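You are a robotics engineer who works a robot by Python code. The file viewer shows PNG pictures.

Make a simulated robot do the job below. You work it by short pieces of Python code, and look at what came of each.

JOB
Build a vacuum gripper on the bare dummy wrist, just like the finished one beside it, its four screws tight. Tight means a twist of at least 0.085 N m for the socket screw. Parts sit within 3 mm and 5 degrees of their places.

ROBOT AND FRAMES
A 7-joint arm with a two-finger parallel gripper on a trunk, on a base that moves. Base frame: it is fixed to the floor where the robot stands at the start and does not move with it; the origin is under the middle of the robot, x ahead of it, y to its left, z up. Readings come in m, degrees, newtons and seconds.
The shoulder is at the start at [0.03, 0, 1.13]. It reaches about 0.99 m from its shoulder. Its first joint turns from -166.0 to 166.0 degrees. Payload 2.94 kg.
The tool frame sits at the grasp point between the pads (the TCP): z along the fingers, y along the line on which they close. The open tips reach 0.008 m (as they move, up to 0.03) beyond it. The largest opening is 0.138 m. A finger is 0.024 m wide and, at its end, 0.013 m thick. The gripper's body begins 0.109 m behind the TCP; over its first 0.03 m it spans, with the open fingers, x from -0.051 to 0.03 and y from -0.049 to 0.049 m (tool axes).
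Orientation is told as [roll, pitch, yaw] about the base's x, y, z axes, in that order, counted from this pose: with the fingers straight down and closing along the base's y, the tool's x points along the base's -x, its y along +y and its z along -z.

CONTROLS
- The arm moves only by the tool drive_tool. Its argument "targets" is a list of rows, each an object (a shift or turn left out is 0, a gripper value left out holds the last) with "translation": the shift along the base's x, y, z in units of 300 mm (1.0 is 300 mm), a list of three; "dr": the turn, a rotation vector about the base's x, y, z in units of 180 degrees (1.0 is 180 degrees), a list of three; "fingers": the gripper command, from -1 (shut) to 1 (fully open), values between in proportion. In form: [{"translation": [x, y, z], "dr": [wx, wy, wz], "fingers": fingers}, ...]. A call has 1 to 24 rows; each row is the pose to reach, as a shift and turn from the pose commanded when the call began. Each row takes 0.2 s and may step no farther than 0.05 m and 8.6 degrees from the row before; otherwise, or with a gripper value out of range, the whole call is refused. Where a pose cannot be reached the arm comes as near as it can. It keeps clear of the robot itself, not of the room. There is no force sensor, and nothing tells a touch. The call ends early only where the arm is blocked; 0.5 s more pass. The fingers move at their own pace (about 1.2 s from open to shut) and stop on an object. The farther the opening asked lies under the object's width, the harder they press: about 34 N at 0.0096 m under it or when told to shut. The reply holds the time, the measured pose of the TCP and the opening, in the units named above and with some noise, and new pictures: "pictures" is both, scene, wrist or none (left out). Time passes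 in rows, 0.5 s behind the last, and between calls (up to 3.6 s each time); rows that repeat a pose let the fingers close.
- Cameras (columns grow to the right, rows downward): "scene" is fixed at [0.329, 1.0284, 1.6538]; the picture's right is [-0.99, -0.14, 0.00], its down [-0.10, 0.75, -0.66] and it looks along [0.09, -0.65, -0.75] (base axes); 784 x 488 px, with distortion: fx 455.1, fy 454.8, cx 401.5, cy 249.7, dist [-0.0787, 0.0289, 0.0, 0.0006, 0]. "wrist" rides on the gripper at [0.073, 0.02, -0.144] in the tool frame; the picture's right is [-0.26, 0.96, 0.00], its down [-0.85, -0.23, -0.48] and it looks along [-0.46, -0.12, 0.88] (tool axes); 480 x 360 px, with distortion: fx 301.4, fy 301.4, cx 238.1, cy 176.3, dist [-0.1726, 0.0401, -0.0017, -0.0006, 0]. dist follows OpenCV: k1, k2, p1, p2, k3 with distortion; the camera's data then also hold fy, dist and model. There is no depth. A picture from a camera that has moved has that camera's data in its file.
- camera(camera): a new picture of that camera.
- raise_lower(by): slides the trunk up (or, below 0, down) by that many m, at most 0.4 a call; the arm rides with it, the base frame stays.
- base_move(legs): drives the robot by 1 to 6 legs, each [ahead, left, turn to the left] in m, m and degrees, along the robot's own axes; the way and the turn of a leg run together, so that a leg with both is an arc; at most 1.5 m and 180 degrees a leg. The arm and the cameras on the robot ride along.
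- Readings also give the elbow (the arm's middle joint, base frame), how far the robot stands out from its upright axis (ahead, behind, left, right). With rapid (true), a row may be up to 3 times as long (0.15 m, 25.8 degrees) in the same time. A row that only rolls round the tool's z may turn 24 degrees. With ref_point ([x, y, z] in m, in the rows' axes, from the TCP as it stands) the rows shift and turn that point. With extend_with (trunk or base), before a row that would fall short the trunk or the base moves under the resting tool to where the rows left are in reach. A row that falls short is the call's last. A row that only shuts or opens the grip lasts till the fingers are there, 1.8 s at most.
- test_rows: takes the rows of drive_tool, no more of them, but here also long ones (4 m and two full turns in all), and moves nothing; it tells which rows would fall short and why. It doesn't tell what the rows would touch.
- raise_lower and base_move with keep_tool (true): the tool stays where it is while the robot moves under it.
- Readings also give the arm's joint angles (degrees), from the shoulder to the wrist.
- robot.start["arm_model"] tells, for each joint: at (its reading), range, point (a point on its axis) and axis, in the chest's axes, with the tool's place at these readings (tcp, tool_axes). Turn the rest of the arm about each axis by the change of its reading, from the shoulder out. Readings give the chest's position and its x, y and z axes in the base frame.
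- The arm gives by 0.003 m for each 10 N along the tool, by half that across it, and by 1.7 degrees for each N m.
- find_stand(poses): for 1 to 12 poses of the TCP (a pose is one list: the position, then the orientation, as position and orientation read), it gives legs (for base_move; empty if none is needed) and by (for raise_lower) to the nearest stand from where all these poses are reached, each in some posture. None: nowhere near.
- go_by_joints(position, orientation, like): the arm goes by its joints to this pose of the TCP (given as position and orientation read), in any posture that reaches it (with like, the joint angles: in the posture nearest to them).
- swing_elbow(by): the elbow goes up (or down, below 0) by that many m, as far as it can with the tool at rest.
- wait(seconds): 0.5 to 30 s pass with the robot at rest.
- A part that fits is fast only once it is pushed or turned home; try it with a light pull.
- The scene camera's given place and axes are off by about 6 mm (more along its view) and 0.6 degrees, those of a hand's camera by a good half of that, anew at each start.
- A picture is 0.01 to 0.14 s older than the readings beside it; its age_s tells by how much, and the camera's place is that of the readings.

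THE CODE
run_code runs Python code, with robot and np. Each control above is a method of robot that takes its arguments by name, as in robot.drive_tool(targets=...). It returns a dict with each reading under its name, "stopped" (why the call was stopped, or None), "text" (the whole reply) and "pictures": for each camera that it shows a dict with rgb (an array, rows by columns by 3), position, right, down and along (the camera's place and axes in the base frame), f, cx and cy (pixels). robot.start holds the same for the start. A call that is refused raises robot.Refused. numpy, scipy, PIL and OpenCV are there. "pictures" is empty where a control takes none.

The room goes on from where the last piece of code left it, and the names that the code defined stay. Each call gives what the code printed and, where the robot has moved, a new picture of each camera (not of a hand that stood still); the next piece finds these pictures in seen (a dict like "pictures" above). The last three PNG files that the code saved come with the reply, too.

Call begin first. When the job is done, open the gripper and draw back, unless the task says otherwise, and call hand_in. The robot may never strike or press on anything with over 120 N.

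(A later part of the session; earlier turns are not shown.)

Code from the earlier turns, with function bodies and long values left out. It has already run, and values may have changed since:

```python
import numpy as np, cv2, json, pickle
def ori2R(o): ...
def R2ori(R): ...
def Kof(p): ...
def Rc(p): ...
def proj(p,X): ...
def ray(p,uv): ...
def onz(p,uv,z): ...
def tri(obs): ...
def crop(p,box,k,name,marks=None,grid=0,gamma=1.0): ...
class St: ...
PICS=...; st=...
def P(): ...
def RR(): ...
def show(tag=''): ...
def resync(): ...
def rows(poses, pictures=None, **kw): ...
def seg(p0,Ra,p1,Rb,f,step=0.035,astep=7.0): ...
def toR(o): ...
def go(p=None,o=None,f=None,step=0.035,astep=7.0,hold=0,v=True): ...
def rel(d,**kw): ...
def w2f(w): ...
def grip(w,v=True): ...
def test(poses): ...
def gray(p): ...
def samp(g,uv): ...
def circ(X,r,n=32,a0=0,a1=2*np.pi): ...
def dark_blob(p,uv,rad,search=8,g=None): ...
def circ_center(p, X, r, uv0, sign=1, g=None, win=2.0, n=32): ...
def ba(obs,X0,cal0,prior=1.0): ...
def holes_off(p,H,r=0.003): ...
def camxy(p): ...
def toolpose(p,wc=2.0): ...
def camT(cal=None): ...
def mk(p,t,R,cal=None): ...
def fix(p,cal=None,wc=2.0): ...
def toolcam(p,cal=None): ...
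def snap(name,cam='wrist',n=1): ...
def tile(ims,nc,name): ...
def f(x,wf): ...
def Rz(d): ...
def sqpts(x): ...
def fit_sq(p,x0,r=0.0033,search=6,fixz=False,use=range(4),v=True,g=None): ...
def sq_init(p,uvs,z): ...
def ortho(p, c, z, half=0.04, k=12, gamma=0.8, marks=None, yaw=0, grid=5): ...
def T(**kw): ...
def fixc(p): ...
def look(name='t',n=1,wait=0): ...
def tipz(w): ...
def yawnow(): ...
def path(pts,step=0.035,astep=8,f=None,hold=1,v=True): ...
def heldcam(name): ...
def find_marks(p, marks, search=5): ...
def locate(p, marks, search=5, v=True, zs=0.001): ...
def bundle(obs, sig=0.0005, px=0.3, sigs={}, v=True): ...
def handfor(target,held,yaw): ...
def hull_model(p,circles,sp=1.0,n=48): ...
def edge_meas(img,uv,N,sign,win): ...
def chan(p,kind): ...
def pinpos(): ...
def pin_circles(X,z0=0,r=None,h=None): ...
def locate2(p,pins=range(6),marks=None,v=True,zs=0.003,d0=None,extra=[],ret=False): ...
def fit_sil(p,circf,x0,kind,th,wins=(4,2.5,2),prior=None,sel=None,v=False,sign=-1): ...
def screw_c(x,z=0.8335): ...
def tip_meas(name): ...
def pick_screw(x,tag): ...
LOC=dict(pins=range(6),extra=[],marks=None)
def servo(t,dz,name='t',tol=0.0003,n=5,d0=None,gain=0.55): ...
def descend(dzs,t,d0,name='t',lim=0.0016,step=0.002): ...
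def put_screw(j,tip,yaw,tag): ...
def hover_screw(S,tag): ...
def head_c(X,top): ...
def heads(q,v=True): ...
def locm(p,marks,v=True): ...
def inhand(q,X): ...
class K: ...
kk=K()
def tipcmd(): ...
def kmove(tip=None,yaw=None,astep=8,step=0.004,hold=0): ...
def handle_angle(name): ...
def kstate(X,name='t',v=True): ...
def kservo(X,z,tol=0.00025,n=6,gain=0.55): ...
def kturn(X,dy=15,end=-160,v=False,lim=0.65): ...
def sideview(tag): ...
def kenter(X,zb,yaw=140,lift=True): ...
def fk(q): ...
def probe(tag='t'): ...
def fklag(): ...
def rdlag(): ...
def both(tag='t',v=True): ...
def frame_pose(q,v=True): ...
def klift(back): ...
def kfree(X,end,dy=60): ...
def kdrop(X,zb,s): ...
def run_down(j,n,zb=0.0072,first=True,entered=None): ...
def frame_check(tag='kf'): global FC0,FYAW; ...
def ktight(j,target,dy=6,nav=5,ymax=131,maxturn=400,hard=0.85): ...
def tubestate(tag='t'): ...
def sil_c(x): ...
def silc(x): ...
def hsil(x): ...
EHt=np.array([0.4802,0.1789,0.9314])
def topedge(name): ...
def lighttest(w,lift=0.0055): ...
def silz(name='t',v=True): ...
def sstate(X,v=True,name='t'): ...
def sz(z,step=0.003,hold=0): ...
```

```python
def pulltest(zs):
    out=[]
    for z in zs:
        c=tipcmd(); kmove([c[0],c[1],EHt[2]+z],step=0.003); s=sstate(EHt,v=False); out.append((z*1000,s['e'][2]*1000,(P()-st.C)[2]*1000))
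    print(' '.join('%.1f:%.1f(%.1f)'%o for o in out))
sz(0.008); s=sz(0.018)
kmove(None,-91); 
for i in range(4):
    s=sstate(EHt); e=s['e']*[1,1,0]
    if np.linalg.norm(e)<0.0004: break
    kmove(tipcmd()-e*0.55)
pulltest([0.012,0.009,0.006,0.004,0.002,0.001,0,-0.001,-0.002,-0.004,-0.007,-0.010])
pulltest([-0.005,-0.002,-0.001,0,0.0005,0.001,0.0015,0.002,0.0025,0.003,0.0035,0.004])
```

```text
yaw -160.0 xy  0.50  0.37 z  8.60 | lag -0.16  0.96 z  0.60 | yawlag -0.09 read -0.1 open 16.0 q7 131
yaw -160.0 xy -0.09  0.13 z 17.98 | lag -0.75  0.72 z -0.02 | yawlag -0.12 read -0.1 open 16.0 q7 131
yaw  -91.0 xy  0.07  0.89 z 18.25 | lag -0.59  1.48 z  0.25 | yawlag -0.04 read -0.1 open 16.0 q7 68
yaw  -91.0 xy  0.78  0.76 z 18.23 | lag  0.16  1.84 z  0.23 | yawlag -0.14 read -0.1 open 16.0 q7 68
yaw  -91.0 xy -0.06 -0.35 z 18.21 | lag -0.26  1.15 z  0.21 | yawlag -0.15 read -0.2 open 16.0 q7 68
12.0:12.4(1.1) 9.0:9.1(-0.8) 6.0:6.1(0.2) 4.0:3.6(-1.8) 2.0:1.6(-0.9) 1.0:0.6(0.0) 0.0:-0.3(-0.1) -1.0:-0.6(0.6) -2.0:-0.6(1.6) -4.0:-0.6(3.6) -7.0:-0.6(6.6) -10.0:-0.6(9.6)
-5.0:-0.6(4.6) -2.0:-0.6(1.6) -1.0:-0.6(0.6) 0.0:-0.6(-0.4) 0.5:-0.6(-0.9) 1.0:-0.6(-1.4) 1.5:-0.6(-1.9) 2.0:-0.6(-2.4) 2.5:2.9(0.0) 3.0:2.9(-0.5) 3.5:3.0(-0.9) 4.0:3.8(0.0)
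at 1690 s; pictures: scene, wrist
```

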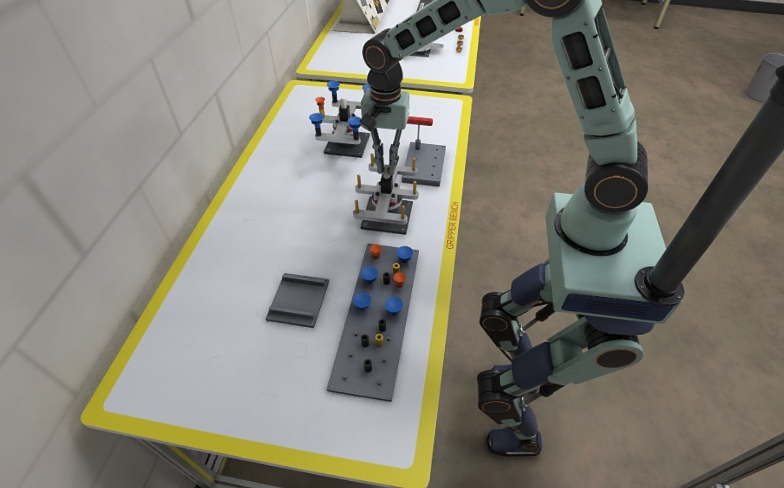

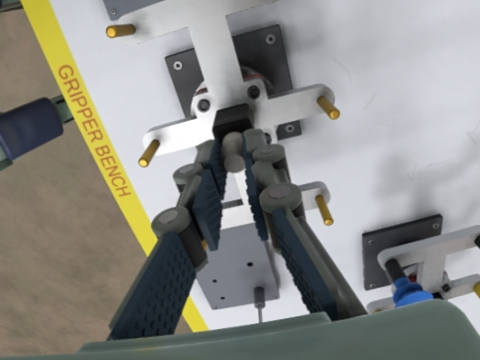

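```python
UP=[-0.002,-0.001,0,0.0005,0.001,0.0015,0.002,0.0025,0.003,0.004]
print('a: push again, not withdrawn'); pulltest([0.002,0,-0.002,-0.004,-0.007,-0.010]); pulltest([-0.005]+UP)
print('b: withdrawn, light touch'); pulltest([0.008,0.016,0.012,0.009,0.006,0.004,0.002,0.001,0,-0.001,-0.002]); pulltest(UP[1:])
```

```text
a: push again, not withdrawn
2.0:1.8(-0.7) 0.0:-0.2(-0.7) -2.0:-0.9(1.4) -4.0:-0.9(3.4) -7.0:-0.9(6.3) -10.0:-1.0(9.3)
-5.0:-0.9(4.3) -2.0:-0.8(1.4) -1.0:-0.7(0.4) 0.0:-0.8(-0.6) 0.5:-0.0(-0.2) 1.0:0.2(-0.5) 1.5:1.1(-0.9) 2.0:2.3(0.7) 2.5:2.5(0.2) 3.0:3.2(0.9) 4.0:3.4(-0.1)
b: withdrawn, light touch
8.0:8.3(-0.2) 16.0:15.9(0.1) 12.0:12.4(1.0) 9.0:9.2(0.2) 6.0:6.5(-0.4) 4.0:4.1(0.2) 2.0:2.0(0.0) 1.0:0.9(1.7) 0.0:-0.1(-0.3) -1.0:-0.7(-0.3) -2.0:-0.6(0.9)
-1.0:-0.6(-0.1) 0.0:-0.6(-1.1) 0.5:-0.5(-1.6) 1.0:-0.6(-2.1) 1.5:-0.6(-2.6) 2.0:-0.6(-3.1) 2.5:3.2(0.0) 3.0:2.7(-0.8) 4.0:3.6(-0.5)
at 1707 s; pictures: scene, wrist
```

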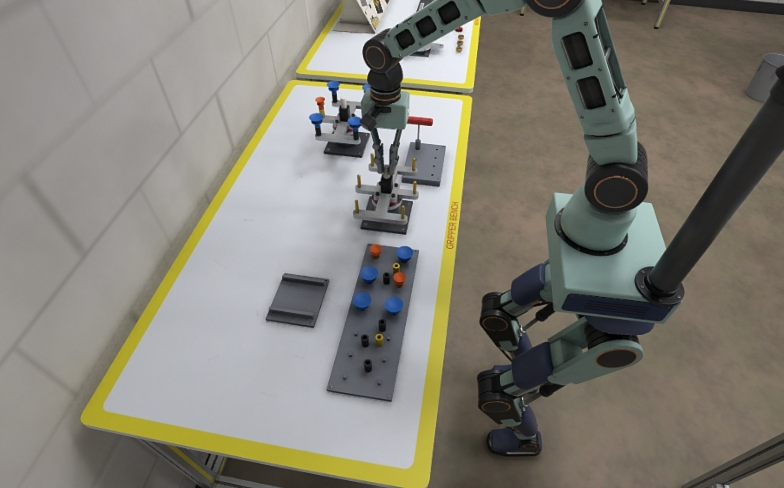

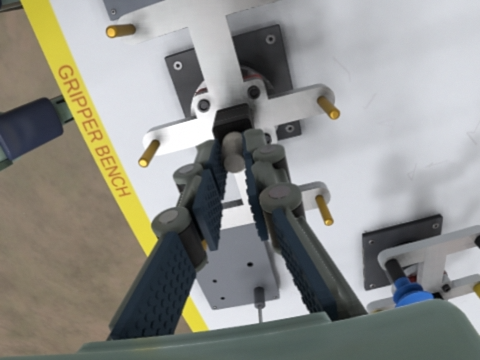

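```python
pulltest([0.010,0.017]); look('u0')
pulltest([0.012,0.009,0.006,0.004,0.002,0.001,0,-0.001,-0.002,-0.004,-0.007])
pulltest([-0.003,-0.001,0,0.0005,0.001,0.0013,0,-0.0012])
grip(0.03,v=False); rows([(st.C,st.CR,st.f)]*2); silz('u1')
tile([crop(PICS[n],(190,80,290,180),7,None,gamma=0.7,grid=10) for n in ['u0','u1']],2,'a.png')
```

```text
10.0:10.0(-0.1) 17.0:16.5(-0.1)
12.0:12.0(0.3) 9.0:8.9(0.7) 6.0:5.6(-1.2) 4.0:3.6(-0.1) 2.0:2.6(0.5) 1.0:0.3(-0.6) 0.0:-0.6(-1.0) -1.0:-0.7(-0.1) -2.0:-0.8(0.9) -4.0:-0.8(2.9) -7.0:-0.7(5.9)
-3.0:-0.8(1.9) -1.0:-0.6(0.0) 0.0:-0.5(-1.0) 0.5:-0.6(-1.5) 1.0:-0.6(-2.0) 1.3:-0.6(-2.3) 0.0:-0.6(-1.0) -1.2:-0.6(0.2)
hand dz -1.4  silencer dz (low rim, top rim) 0.29 -1.65 open 0.0297
at 1718 s; pictures: scene, wrist, a.png
```

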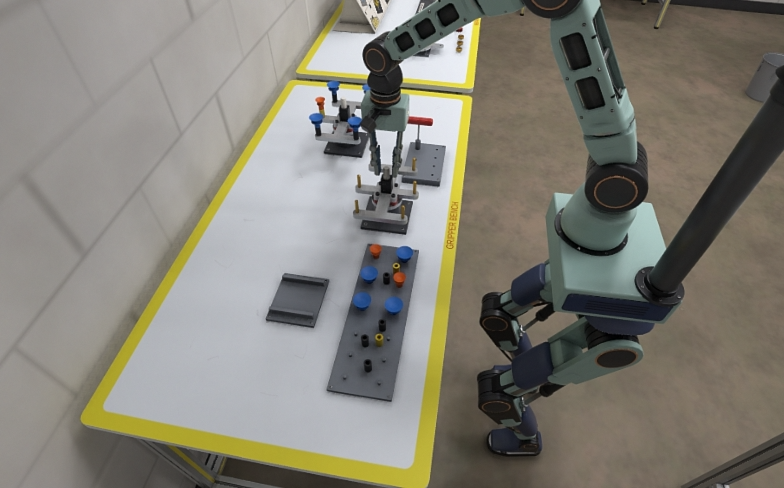

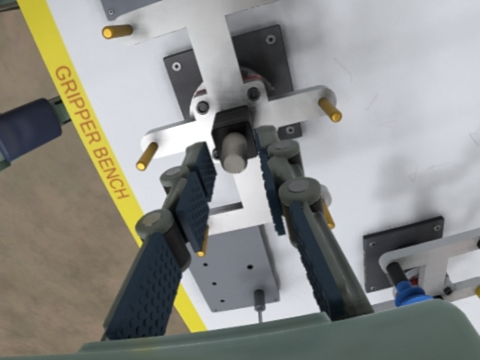

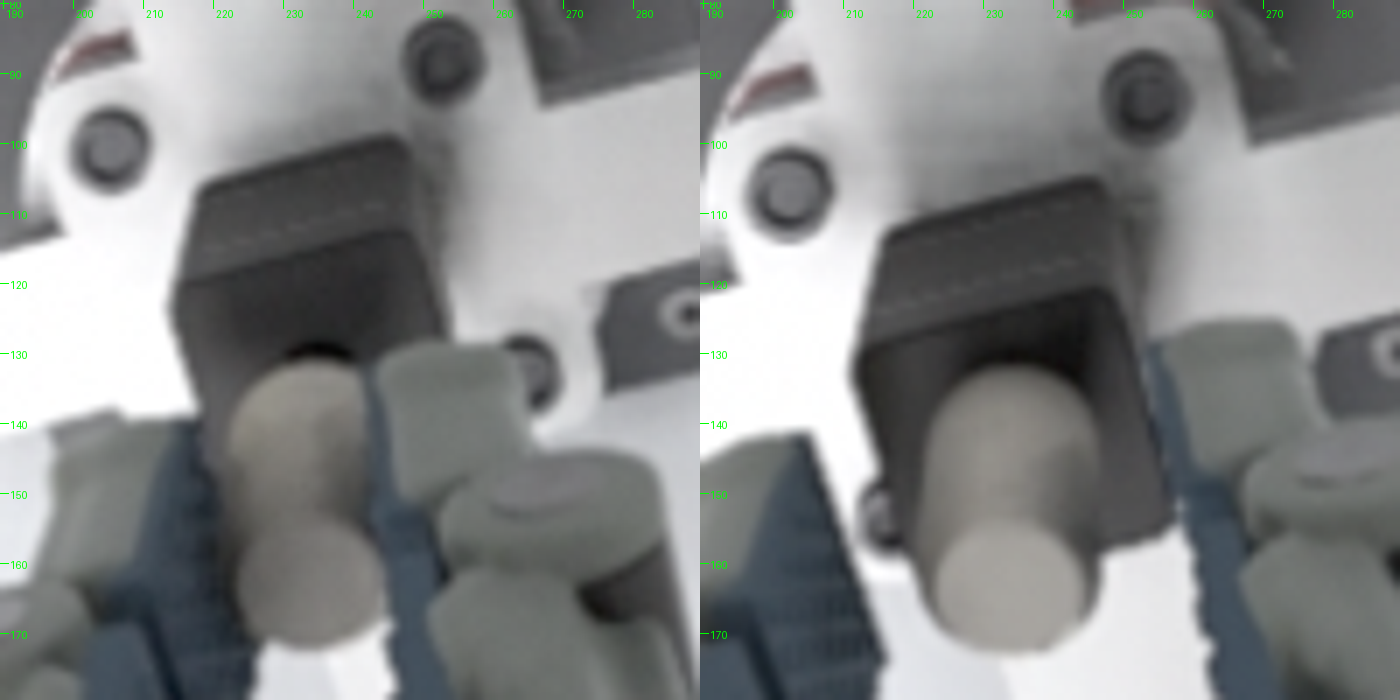

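```python
rel([0,0,0.02],step=0.005,v=False); rel([0,0,0.045],step=0.02,v=False)
path([([0.47,0.33,1.04],0),([0.445,0.56,1.0],0),([0.445,0.56,0.93],0)],step=0.035,f=w2f(0.06))
p=look('sp0',n=2)
SP=dict(y1=[0.427,0.3703],y2=[0.434,0.5609],k1=[0.4446,0.4005],k2=[0.4332,0.5247],k3=[0.4633,0.5665],k4=[0.4463,0.6213])
crop(p,(0,0,480,360),3,'a.png',marks=proj(p,[v+[0.834] for v in SP.values()]),gamma=0.7)
```

```text
path pos [0.446, 0.5612, 0.9303] ori [-0.1, 0.0, 0.0] open 0.0594 err mm [1.  1.2 0.3] deg [-0.1  0.   0. ] q [-16.8, 30.5, 15.2, 105.1, -10.8, 45.9, 37.5] chest 1.128
at 1725 s; pictures: scene, wrist, a.png
```

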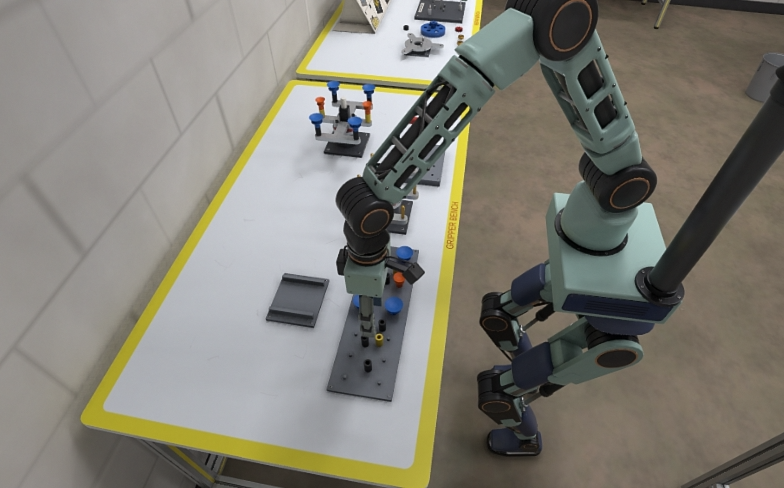

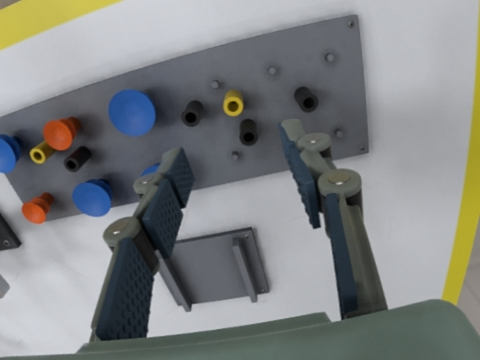

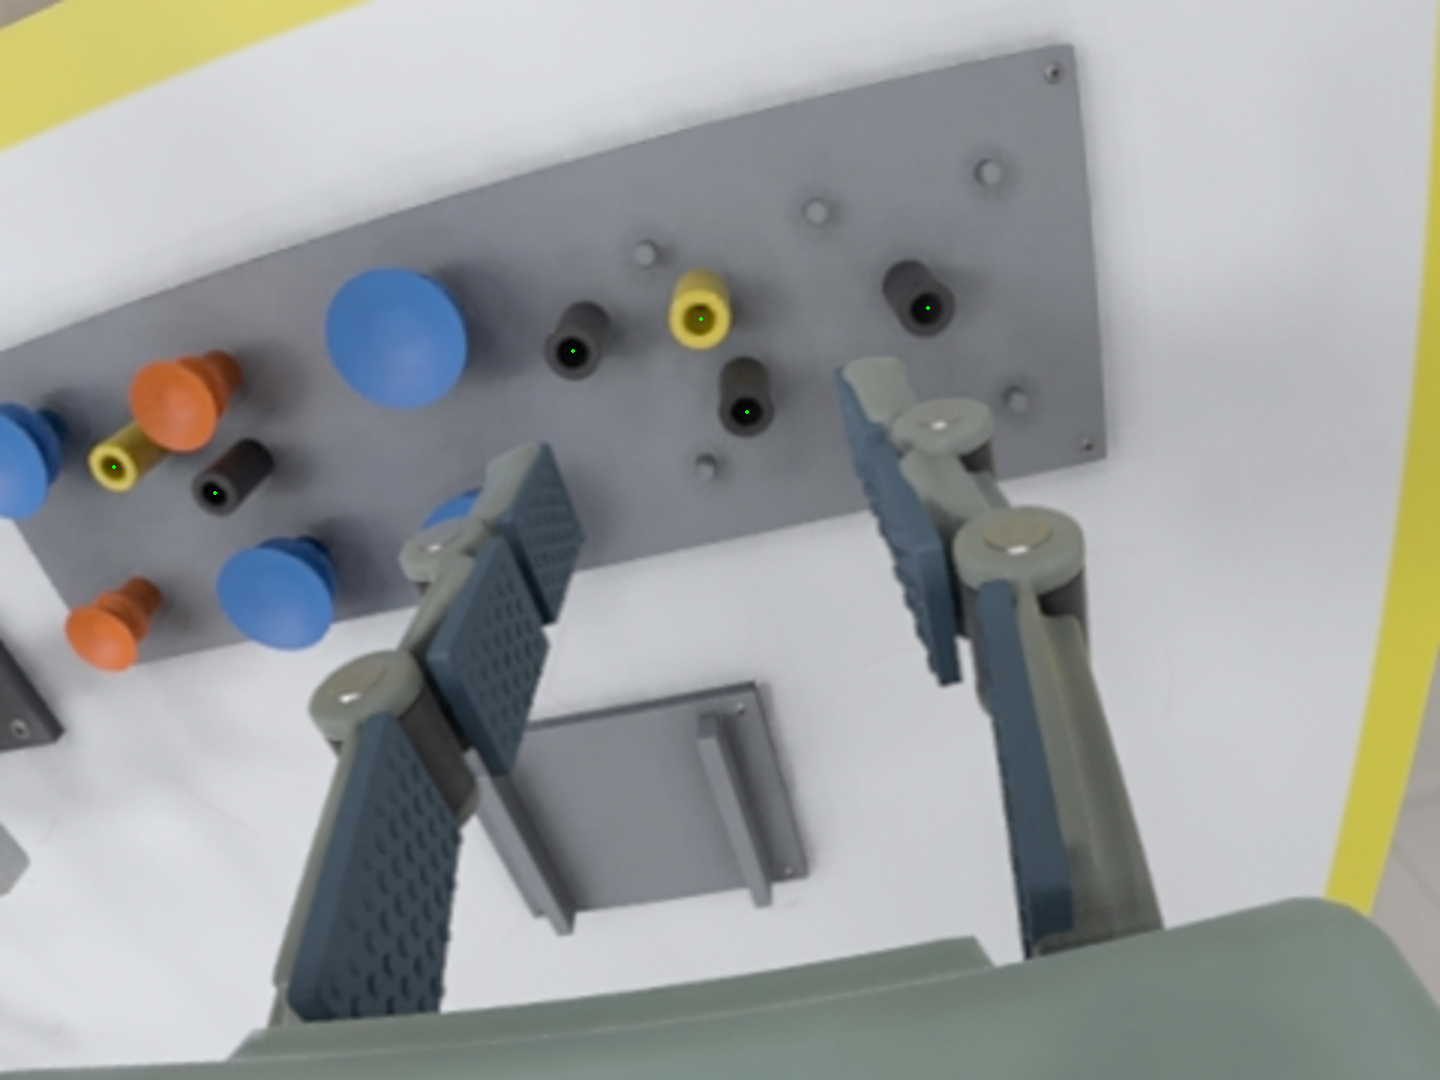

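```python
ZT=0.808; SH=0.026
def spc(x): return [(np.array([x[0],x[1],x[2]-SH]),x[3]),(np.array([x[0],x[1],x[2]]),x[3])]
def fit_sp(p,xy,col,ztop=0.834,v=True):
    x0=np.array([xy[0],xy[1],ztop,0.007]); g=gray(p)
    X=x0[:3]; uv=dark_blob(p,proj(p,X)[0],4.5,5,g)
    uv,dr,sd=circ_center(p,X,0.004,uv,1,g); B=onz(p,uv,ztop)[0]
    x0[:2]=B[:2]
    x=fit_sil(p,spc,x0,'dark' if col=='k' else 'gold',3,wins=(2.5,2),prior=np.array([0.002,0.002,0.0001,0.001]))
    if v: print('bore',B.round(4),'dr %.2f sd %.2f'%(dr,sd),'sil',(x*1000).round(2),fit_sil.last[1:])
    return B,x
go([0.4463,0.6213,0.90],0,f=w2f(0.03),step=0.02,v=False); go([0.4463,0.6213,0.877],step=0.008)
p=look('sp1',n=2); B,x=fit_sp(p,SP['k4'],'k')
X,N=hull_model(p,spc(x),sp=2)
tile([crop(p,(205,105,265,170),11,None,gamma=0.6,marks=np.vstack([proj(p,X),proj(p,circ(B,0.004,12))])),crop(p,(205,105,265,170),11,None,gamma=0.6)],2,'a.png')
```

```text
go pos [0.4482, 0.6218, 0.8769] ori [-0.2, -0.1, 0.1] open 0.0294 err mm [ 1.9  0.5 -0.1] deg [-0.2 -0.1  0.1] q [-24.6, 39.9, 13.5, 98.9, -12.9, 42.9, 44.5] chest 1.128 
bore [0.4471 0.6178 0.834 ] dr 0.67 sd 0.81 sil [446.44 619.83 834.     6.38] (np.int64(56), 84, np.float64(0.21853178789110927))
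at 1728 s; pictures: scene, wrist, a.png
```

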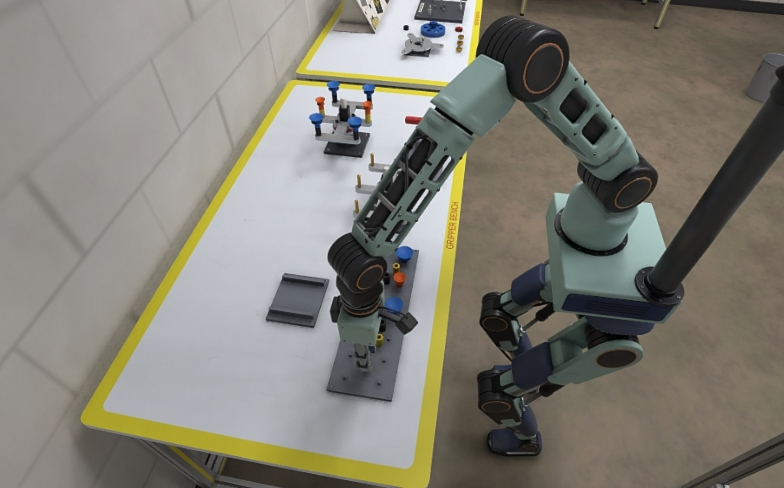

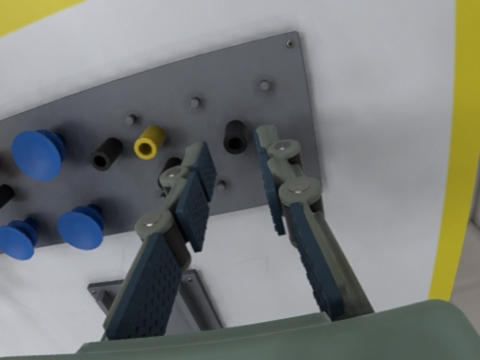

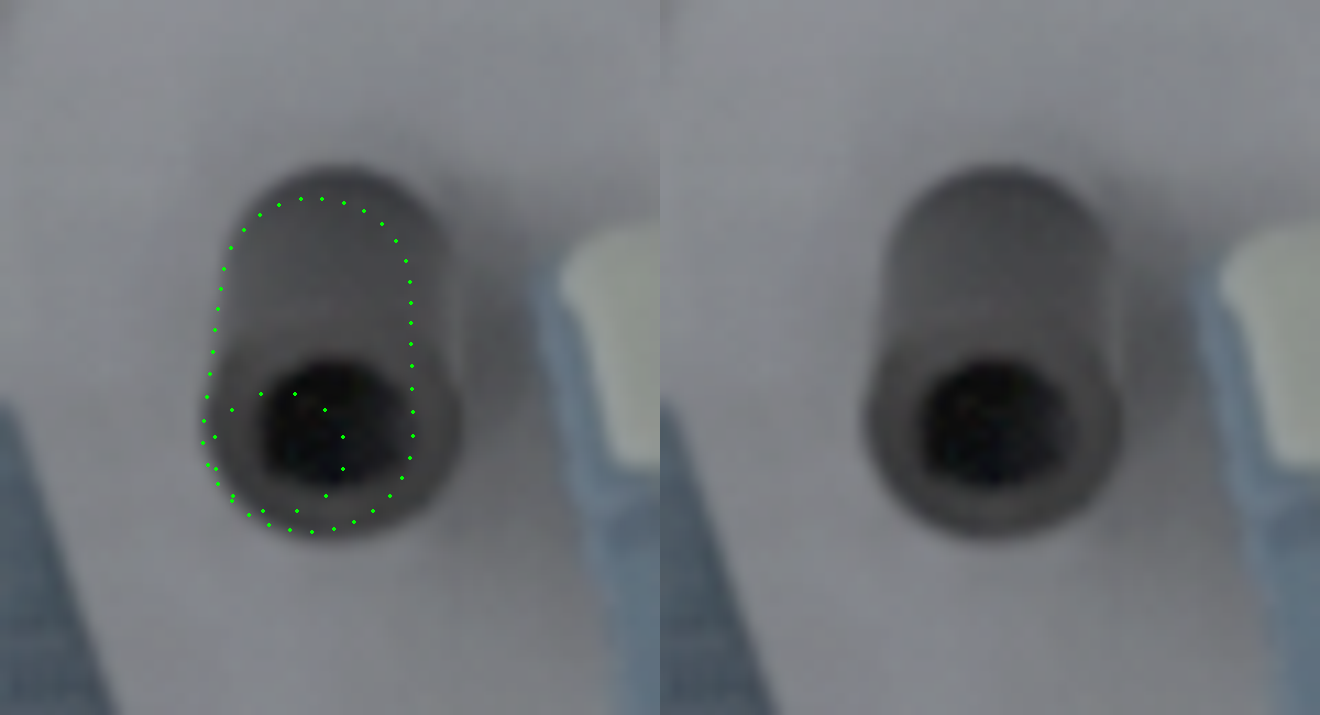

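```python
SR=0.0078; SB=0.0045
def lg(p): return 40*np.log(gray(p)+8)
def fit_sp(p,xy,col,ztop=0.834,v=True,sel=None):
    x=np.array([xy[0],xy[1],ztop,SR]); im=-lg(p) if col=='k' else chan(p,'gold')
    x=fit_sil(p,spc,x,im,2 if col=='k' else 5,wins=(3.5,2.5,2),prior=np.array([0.003,0.003,0.0001,0.0005]),sel=sel)
    uv,dr,sd=circ_center(p,x[:3],SB,proj(p,x[:3])[0],1,gray(p),win=1.8); B=onz(p,uv,ztop)[0]
    if v: print('bore',(B*1000).round(2),'dr %.2f sd %.2f'%(dr,sd),'sil',(x*1000).round(2),fit_sil.last[1:])
    return B,x
B,x=fit_sp(p,SP['k4'],'k')
X,N=hull_model(p,spc(x),sp=2)
im1=crop(p,(205,105,265,170),11,None,gamma=0.6,marks=np.vstack([proj(p,X),proj(p,circ(B,SB,12))]))
B2,x2=fit_sp(p,SP['y2'],'y'); X,N=hull_model(p,spc(x2),sp=2)
im2=crop(p,(120,105,180,170),11,None,gamma=0.6,marks=np.vstack([proj(p,X),proj(p,circ(B2,SB,12))]))
tile([im1,im2],2,'a.png')
p0=fixc('sp0')
for k in SP: print(k,end=' '); fit_sp(p0,SP[k],k[0])
```

```text
bore [446.21 621.5  834.  ] dr 0.02 sd 0.24 sil [446.13 621.57 834.     7.73] (np.int64(94), 94, np.float64(0.08356691243209015))
bore [433.8  561.11 834.  ] dr 0.11 sd 0.11 sil [433.71 561.19 834.01   7.87] (np.int64(99), 99, np.float64(0.1357529536815889))
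y1 bore [427.17 369.78 834.  ] dr -0.15 sd 0.04 sil [427.07 369.33 834.     7.68] (np.int64(61), 80, np.float64(0.10598906054434565))
y2 bore [433.97 560.55 834.  ] dr -0.08 sd 0.08 sil [434.14 560.57 834.     7.82] (np.int64(74), 74, np.float64(0.12772838261577135))
k1 bore [445.12 399.31 834.  ] dr -0.00 sd 0.19 sil [445.03 400.49 834.     7.25] (np.int64(64), 76, np.float64(0.15080556684877067))
k2 bore [433.84 524.34 834.  ] dr 0.04 sd 0.08 sil [433.92 524.46 834.     7.74] (np.int64(75), 75, np.float64(0.09738067357892534))
k3 bore [463.08 566.31 834.  ] dr -0.12 sd 0.11 sil [463.02 566.33 834.     7.66] (np.int64(74), 74, np.float64(0.09268308142370076))
k4 bore [446.53 620.82 834.  ] dr -0.08 sd 0.08 sil [446.56 620.82 834.     7.73] (np.int64(76), 76, np.float64(0.07220430894523133))
at 1728 s; pictures: a.png
```

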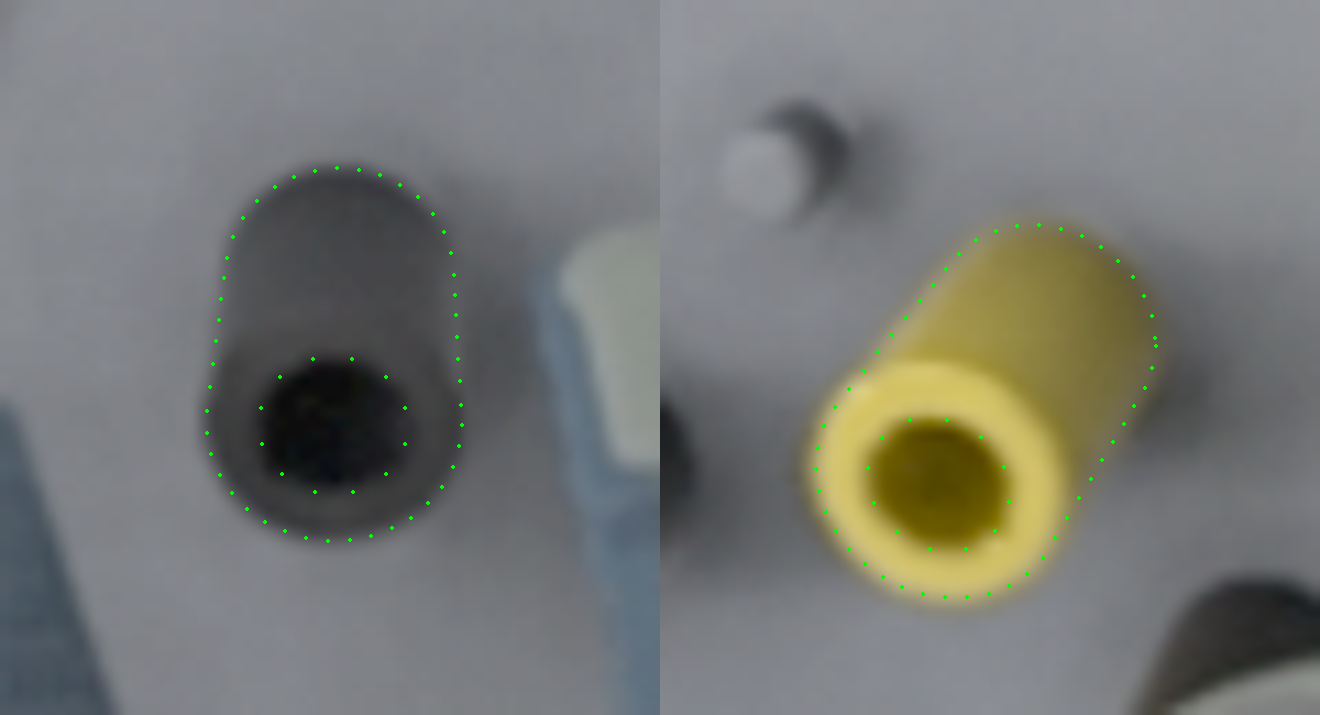

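```python
def bore(p,X,r=SB,win=2.0,g=None):
    g=gray(p) if g is None else g
    uv,dr,sd=circ_center(p,np.array(X),r,proj(p,X)[0],1,g,win=win); return onz(p,uv,X[2])[0],dr,sd
def pick_sp(k,yaw,w=0.03,hover=True):
    xy=np.array(SP[k]); col=k[0]
    if hover:
        go([xy[0],xy[1],0.90],yaw,f=w2f(w),step=0.03,v=False); go([xy[0],xy[1],0.877],step=0.008,v=False)
    p=look(k+'a',n=2); B,x=fit_sp(p,xy,col); xy=(B[:2]+x[:2])/2
    assert np.linalg.norm(xy-SP[k])<0.003 and np.linalg.norm(B[:2]-x[:2])<0.0012,'moved?'
    go([xy[0],xy[1],0.849],step=0.005,v=False)
    for i in range(3):
        p=look(k+'b'); B,dr,sd=bore(p,[xy[0],xy[1],0.834]); e=B[:2]-st.C[:2]; print(' off',(e*1000).round(2),'dr %.2f sd %.2f'%(dr,sd))
        assert np.linalg.norm(e)<0.003
        if np.linalg.norm(e)<0.0006 or i==2: break
        rel([e[0]*0.7,e[1]*0.7,0],v=False)
    grip(0.020,v=False); grip(0.004,v=False); rows([(st.C,st.CR,st.f)]*2); show('held')
    zt=0.834-(st.C[2]+P()[2])/2
    look(k+'c',n=2); h,dr,sd=bore(heldcam(k+'c'),[0,0,zt]); print(' held top',(h*1000).round(2),'sd %.2f'%sd)
    rel([0,0,0.012],step=0.004,v=False); rel([0,0,0.04],step=0.02,v=False)
    look(k+'d',n=2); h,dr,sd=bore(heldcam(k+'d'),[0,0,zt]); print(' held top lifted',(h*1000).round(2),'sd %.2f'%sd,'open',st.r['opening'])
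    hc=heldcam(k+'d'); X,N=hull_model(hc,spc([h[0],h[1],h[2],0.0079]),sp=2.5)
    tile([crop(PICS[k+'b'],(200,115,270,185),7,None,gamma=0.6),crop(PICS[k+'c'],(200,115,270,185),7,None,gamma=0.6),crop(hc,(200,115,270,185),7,None,gamma=0.6,marks=np.vstack([proj(hc,X),proj(hc,circ(h,SB,12))]))],3,'a.png')
    return h
h=pick_sp('k4',0,hover=False)
```

```text
bore [446.21 621.51 834.  ] dr 0.04 sd 0.21 sil [446.13 621.57 834.     7.73] (np.int64(94), 94, np.float64(0.08286469176633915))
 off [ 0.38 -0.52] dr 0.22 sd 0.24
 off [ 0.17 -0.36] dr 0.16 sd 0.26
held pos [0.4468, 0.6227, 0.8484] ori [-0.2, -0.1, 0.1] open 0.0155 err mm [ 0.4  1.5 -0.6] deg [-0.2 -0.1  0.1] q [-25.4, 43.0, 12.5, 98.9, -13.6, 39.7, 45.0] chest 1.128 
 held top [  0.04   0.21 -14.7 ] sd 0.62
 held top lifted [  0.13   0.31 -14.7 ] sd 0.72 open 0.0155
at 1734 s; pictures: scene, wrist, a.png
```

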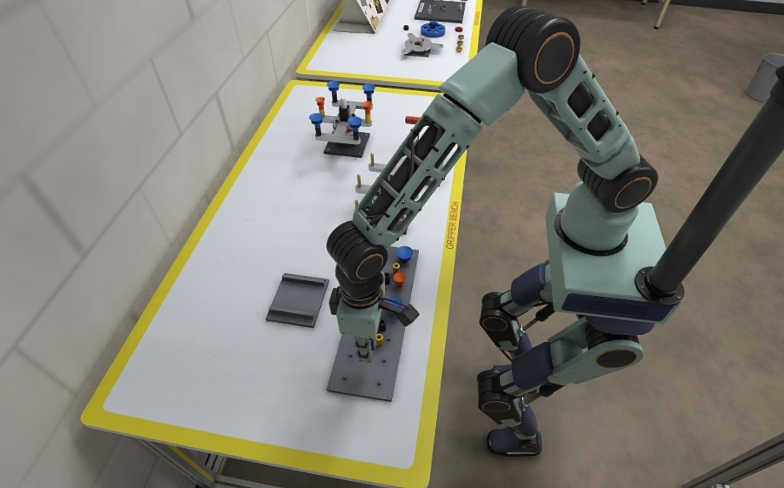

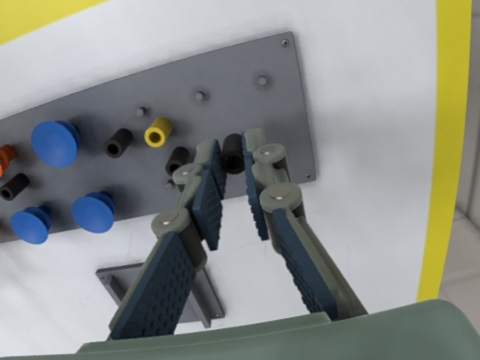

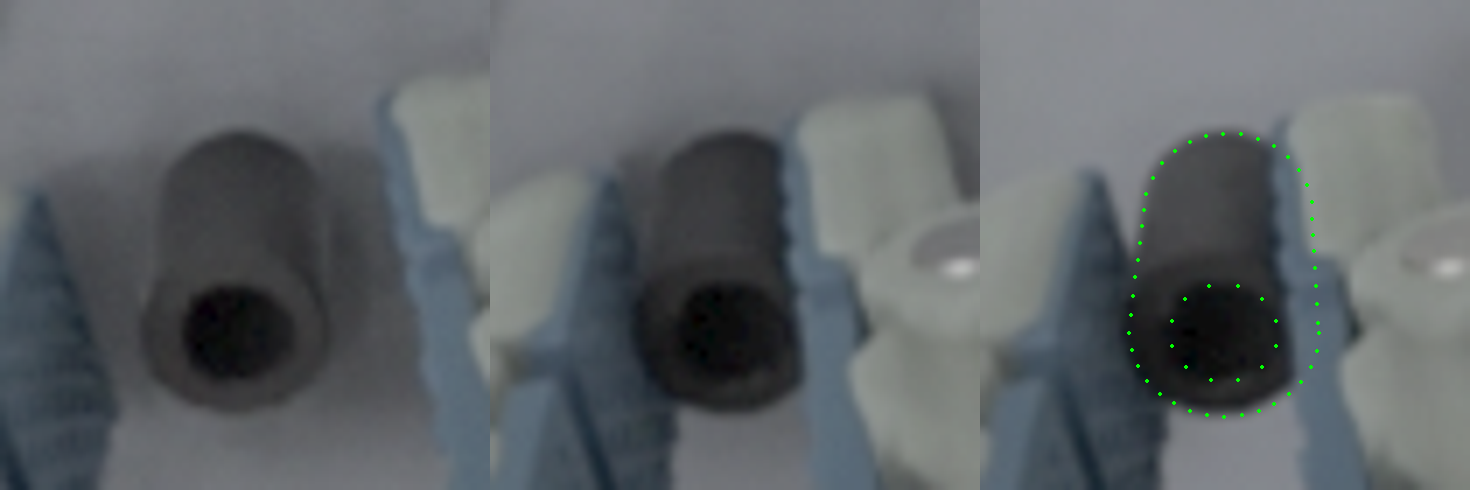

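```python
COV={}
def setloc(excl=()):
    LOC['pins']=[i for i in range(6) if COV.get(i) in (None,'k') and i not in excl]
def fit_pin(q,i,z0=0.0,sel=None):
    X=pinpos()[i]
    x=fit_sil(q,lambda x:pin_circles(np.array([x[0],x[1],X[2]]),z0=z0),X[:2],'gold',8,wins=(3,2.5,2),prior=np.array([0.002,0.002]),sel=sel)
    print(' pin',i,'off mm',((x-X[:2])*1000).round(2),fit_sil.last[1:]); return np.r_[x,X[2]]
def over_pin(i,hb,yaw=0,name='pin',z0=0.0,up=0.032):
    X=pinpos()[i]; t=handfor(X,hb,yaw); zt=max(1.03,0.964-hb[2]+0.025)
    path([([st.C[0],st.C[1],zt],None),([t[0],t[1],zt],yaw)],step=0.035,v=False)
    go(t+[0,0,0.037+up],step=0.008,v=False)
    setloc(); p=look(name,n=2); y,q=locate2(p,ret=True,**LOC); Xp=fit_pin(q,i,z0)
    return Xp,y,q
hb=h-[0,0,SH]
Xp,y,q=over_pin(3,hb)
X,N=hull_model(q,pin_circles(Xp),sp=2)
crop(q,(195,85,275,185),8,'a.png',gamma=0.7,marks=proj(q,X))
```

```text
loc2 bolts 2 sil 3 d mm [ 0.76  1.47 -0.1 ] deg [-0.06 -0.01  0.07] medres 0.17
 pin 3 off mm [-0.16  0.08] (np.int64(55), 55, np.float64(0.4103860109076436))
at 1739 s; pictures: scene, wrist, a.png
```

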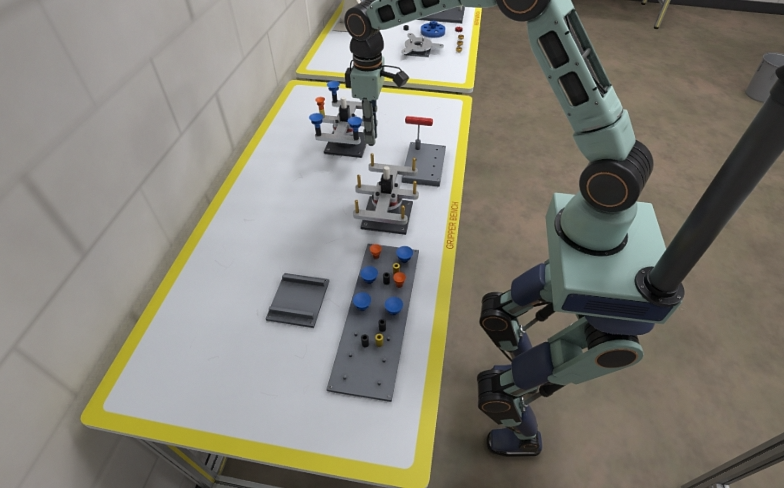

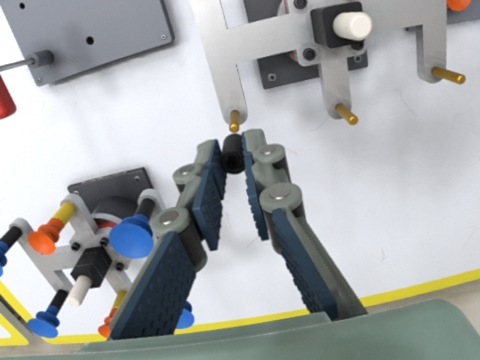

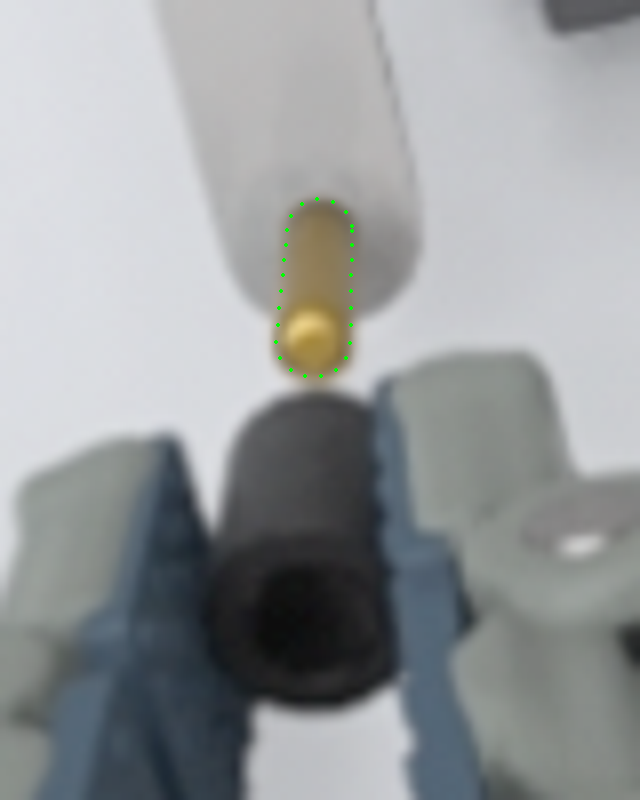

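```python
def put_sp(i,Xp,hb,y,yaw=0,col='k'):
    t=handfor(Xp,hb,yaw)
    if col!='k': setloc([i])
    d=servo(t,0.041,d0=y,tol=0.00035,n=4)
    hit,tr=descend([0.038,0.036,0.034,0.031,0.027,0.020,0.012,0.005,0.002],t,d,lim=0.0022,step=0.003)
    if hit: return False,t,d
    hit,tr=descend([0.0,-0.002,-0.004],t,d,lim=0.003,step=0.002)
    return True,t,d
ok,t,d=put_sp(3,Xp,hb,y)
look('t'); crop(PICS['t'],(195,105,275,185),8,'a.png',gamma=0.7)
```

```text
servo err mm [-0.7   0.02 -0.52]
 servo err mm [-0.79  0.05 -0.3 ]
 servo err mm [-0.8   0.05 -0.26]
 servo err mm [ 0.25  0.18 -0.25]
 dz 38.0 true 38.4 lag cam 0.4 read 1.3 xy [0.34 0.29] [-0.2, -0.1, 0.1] 0.0155
 dz 36.0 true 36.3 lag cam 0.3 read 0.6 xy [0.3  0.29] [-0.2, -0.1, 0.1] 0.0155
 dz 34.0 true 34.4 lag cam 0.4 read 0.2 xy [ 0.34 -0.33] [-0.2, -0.1, 0.1] 0.0155
 dz 31.0 true 31.0 lag cam 0.0 read 1.3 xy [ 0.23 -0.23] [-0.2, -0.1, 0.1] 0.0155
 dz 27.0 true 28.0 lag cam 1.0 read 1.1 xy [ 0.33 -0.18] [-0.2, -0.1, 0.1] 0.0155
 dz 20.0 true 20.4 lag cam 0.4 read 1.2 xy [ 0.62 -0.26] [-0.2, 0.0, 0.1] 0.0155
 dz 12.0 true 12.1 lag cam 0.1 read 1.0 xy [ 0.61 -0.3 ] [-0.2, -0.1, 0.1] 0.0155
 dz 5.0 true 6.3 lag cam 1.3 read 1.2 xy [ 0.07 -0.4 ] [-0.2, -0.1, 0.1] 0.0155
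 dz 2.0 true 2.6 lag cam 0.6 read -0.1 xy [ 0.38 -0.31] [-0.2, -0.1, 0.1] 0.0155
 dz 0.0 true 0.8 lag cam 0.8 read 1.6 xy [ 0.36 -0.44] [-0.2, -0.1, 0.1] 0.0155
 dz -2.0 true 0.6 lag cam 2.6 read 3.5 xy [ 0.47 -0.37] [-0.3, -0.1, 0.1] 0.0155
 dz -4.0 true 0.4 lag cam 4.4 read 5.5 xy [ 0.65 -0.3 ] [-0.3, -0.2, 0.1] 0.0155
at 1750 s; pictures: scene, wrist, a.png
```

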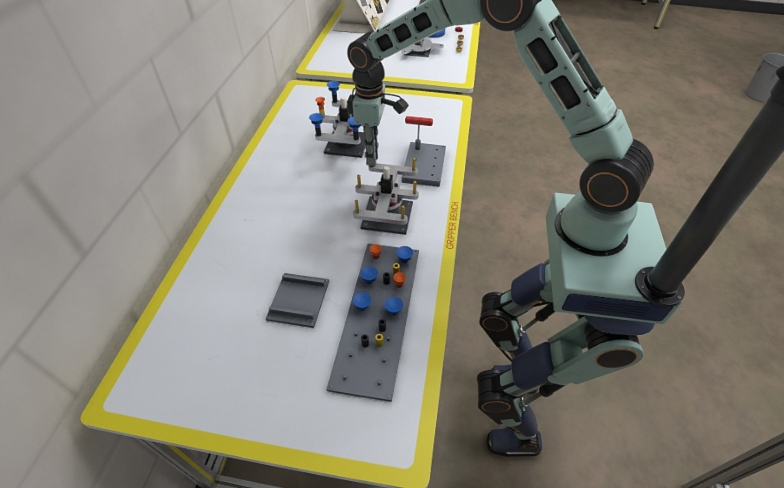

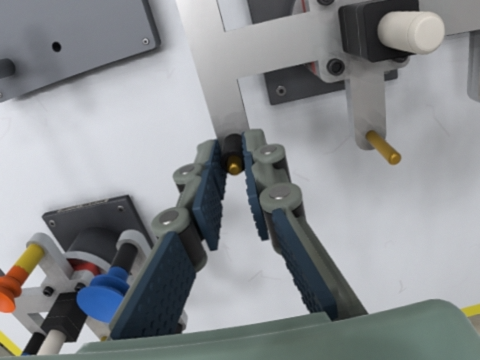

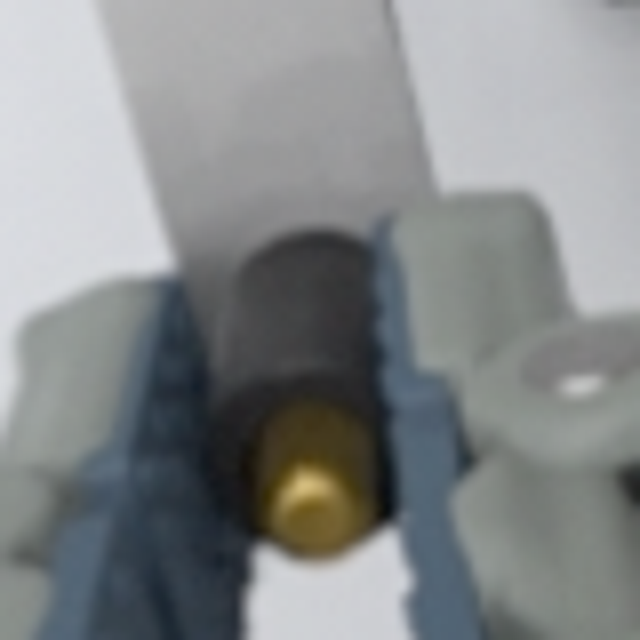

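```python
def pull(dzs,t,d,name='t'):
    out=[]; dd=d
    for dz in dzs:
        go([st.C[0],st.C[1],t[2]+dz-d[2]],step=0.003,v=False); p=look(name); dd=locate2(p,v=False,zs=0.008,d0=np.r_[dd[:2],P()[2]-st.C[2]],**LOC)[:3]
        out.append((dz*1000,(st.C[2]+dd[2]-t[2])*1000,(P()-st.C)[2]*1000))
    print(' '.join('%.1f:%.1f(%.1f)'%o for o in out)); return np.array(out)
o=pull([-0.001,0.0005,0.001,0.0015,0.002,0.0024],t,d)
```

```text
-1.0:0.5(1.5) 0.5:1.5(-0.9) 1.0:1.7(-1.2) 1.5:1.8(-1.7) 2.0:2.6(0.1) 2.4:2.8(-0.3)
at 1752 s; pictures: scene, wrist
```

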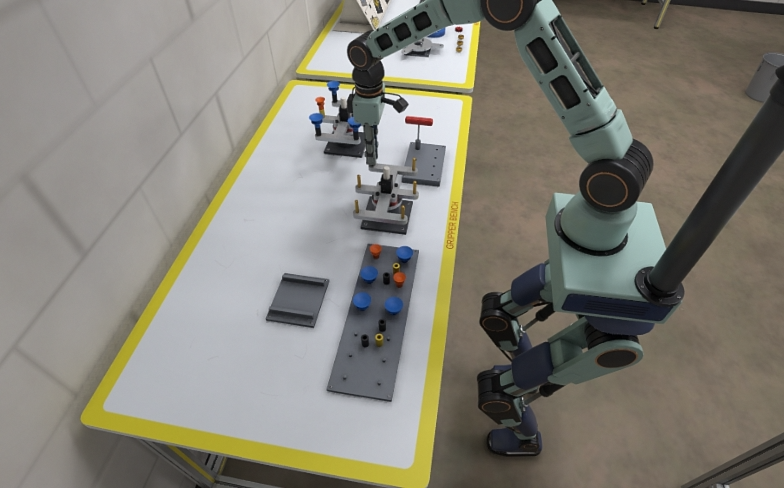

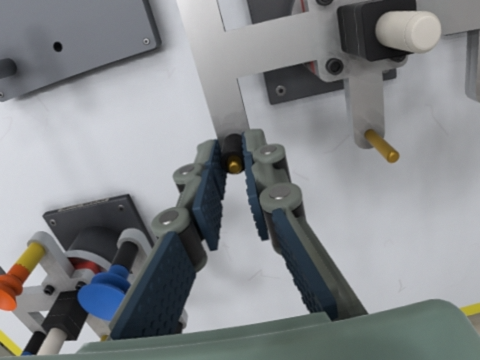

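```python
o=pull([0.0,-0.004,-0.008],t,d); o=pull([-0.003,-0.001,0.0005,0.001,0.0015,0.002,0.0024],t,d)
```

```text
0.0:0.4(-1.1) -4.0:0.5(2.8) -8.0:0.3(6.8)
-3.0:0.4(1.8) -1.0:0.5(-0.2) 0.5:1.8(0.9) 1.0:1.6(0.4) 1.5:2.6(-0.3) 2.0:2.8(-0.8) 2.4:2.6(-1.3)
at 1757 s; pictures: scene, wrist
```

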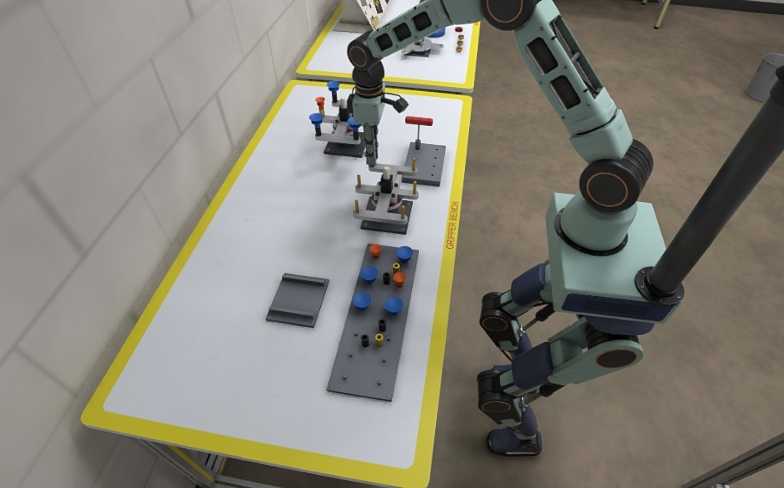

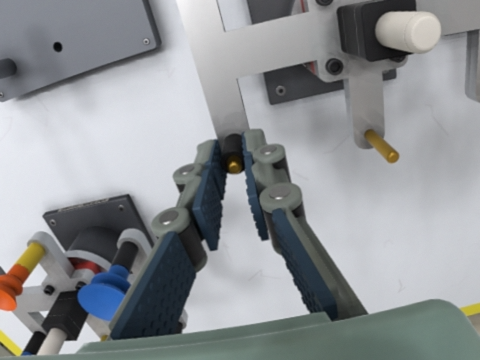

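```python
def release(t,d,w=0.032,up=0.06):
    go([st.C[0],st.C[1],t[2]-0.0003-d[2]],step=0.002,v=False); grip(w,v=False); rows([(st.C,st.CR,st.f)])
    rel([0,0,0.012],step=0.004,v=False); rel([0,0,up-0.012],step=0.02,v=False)
def travel(xy,yaw,z=1.03,w=None):
    path([([st.C[0],st.C[1],max(z,st.C[2])],None),([xy[0],xy[1],z],yaw)],step=0.04,v=False,f=None if w is None else w2f(w))
o=pull([-0.001],t,d); release(t,d); COV[3]='k'
look('pl3'); crop(PICS['pl3'],(195,85,275,185),6,'b.png',gamma=0.7)
SP.update(k2=[0.4339,0.5244],k3=[0.4631,0.5664],y2=[0.434,0.5608])
travel(SP['k3'],0); h=pick_sp('k3',0)
```

```text
-1.0:0.5(0.6)
bore [463.21 566.26 834.  ] dr 0.10 sd 0.20 sil [463.15 566.35 834.     7.73] (np.int64(94), 94, np.float64(0.09543500728941012))
 off [-0.06  0.64] dr 0.17 sd 0.26
 off [0.04 0.6 ] dr 0.25 sd 0.27
held pos [0.4644, 0.5662, 0.8497] ori [0.2, 0.2, -0.1] open 0.0146 err mm [ 1.3 -0.6  0.7] deg [ 0.2  0.2 -0.1] q [-19.4, 41.2, 11.5, 102.2, -11.9, 37.8, 37.5] chest 1.1284 
 held top [  0.33   0.39 -15.35] sd 0.67
 held top lifted [  0.42   0.6  -15.35] sd 0.74 open 0.0146
at 1773 s; pictures: scene, wrist, b.png, a.png
```

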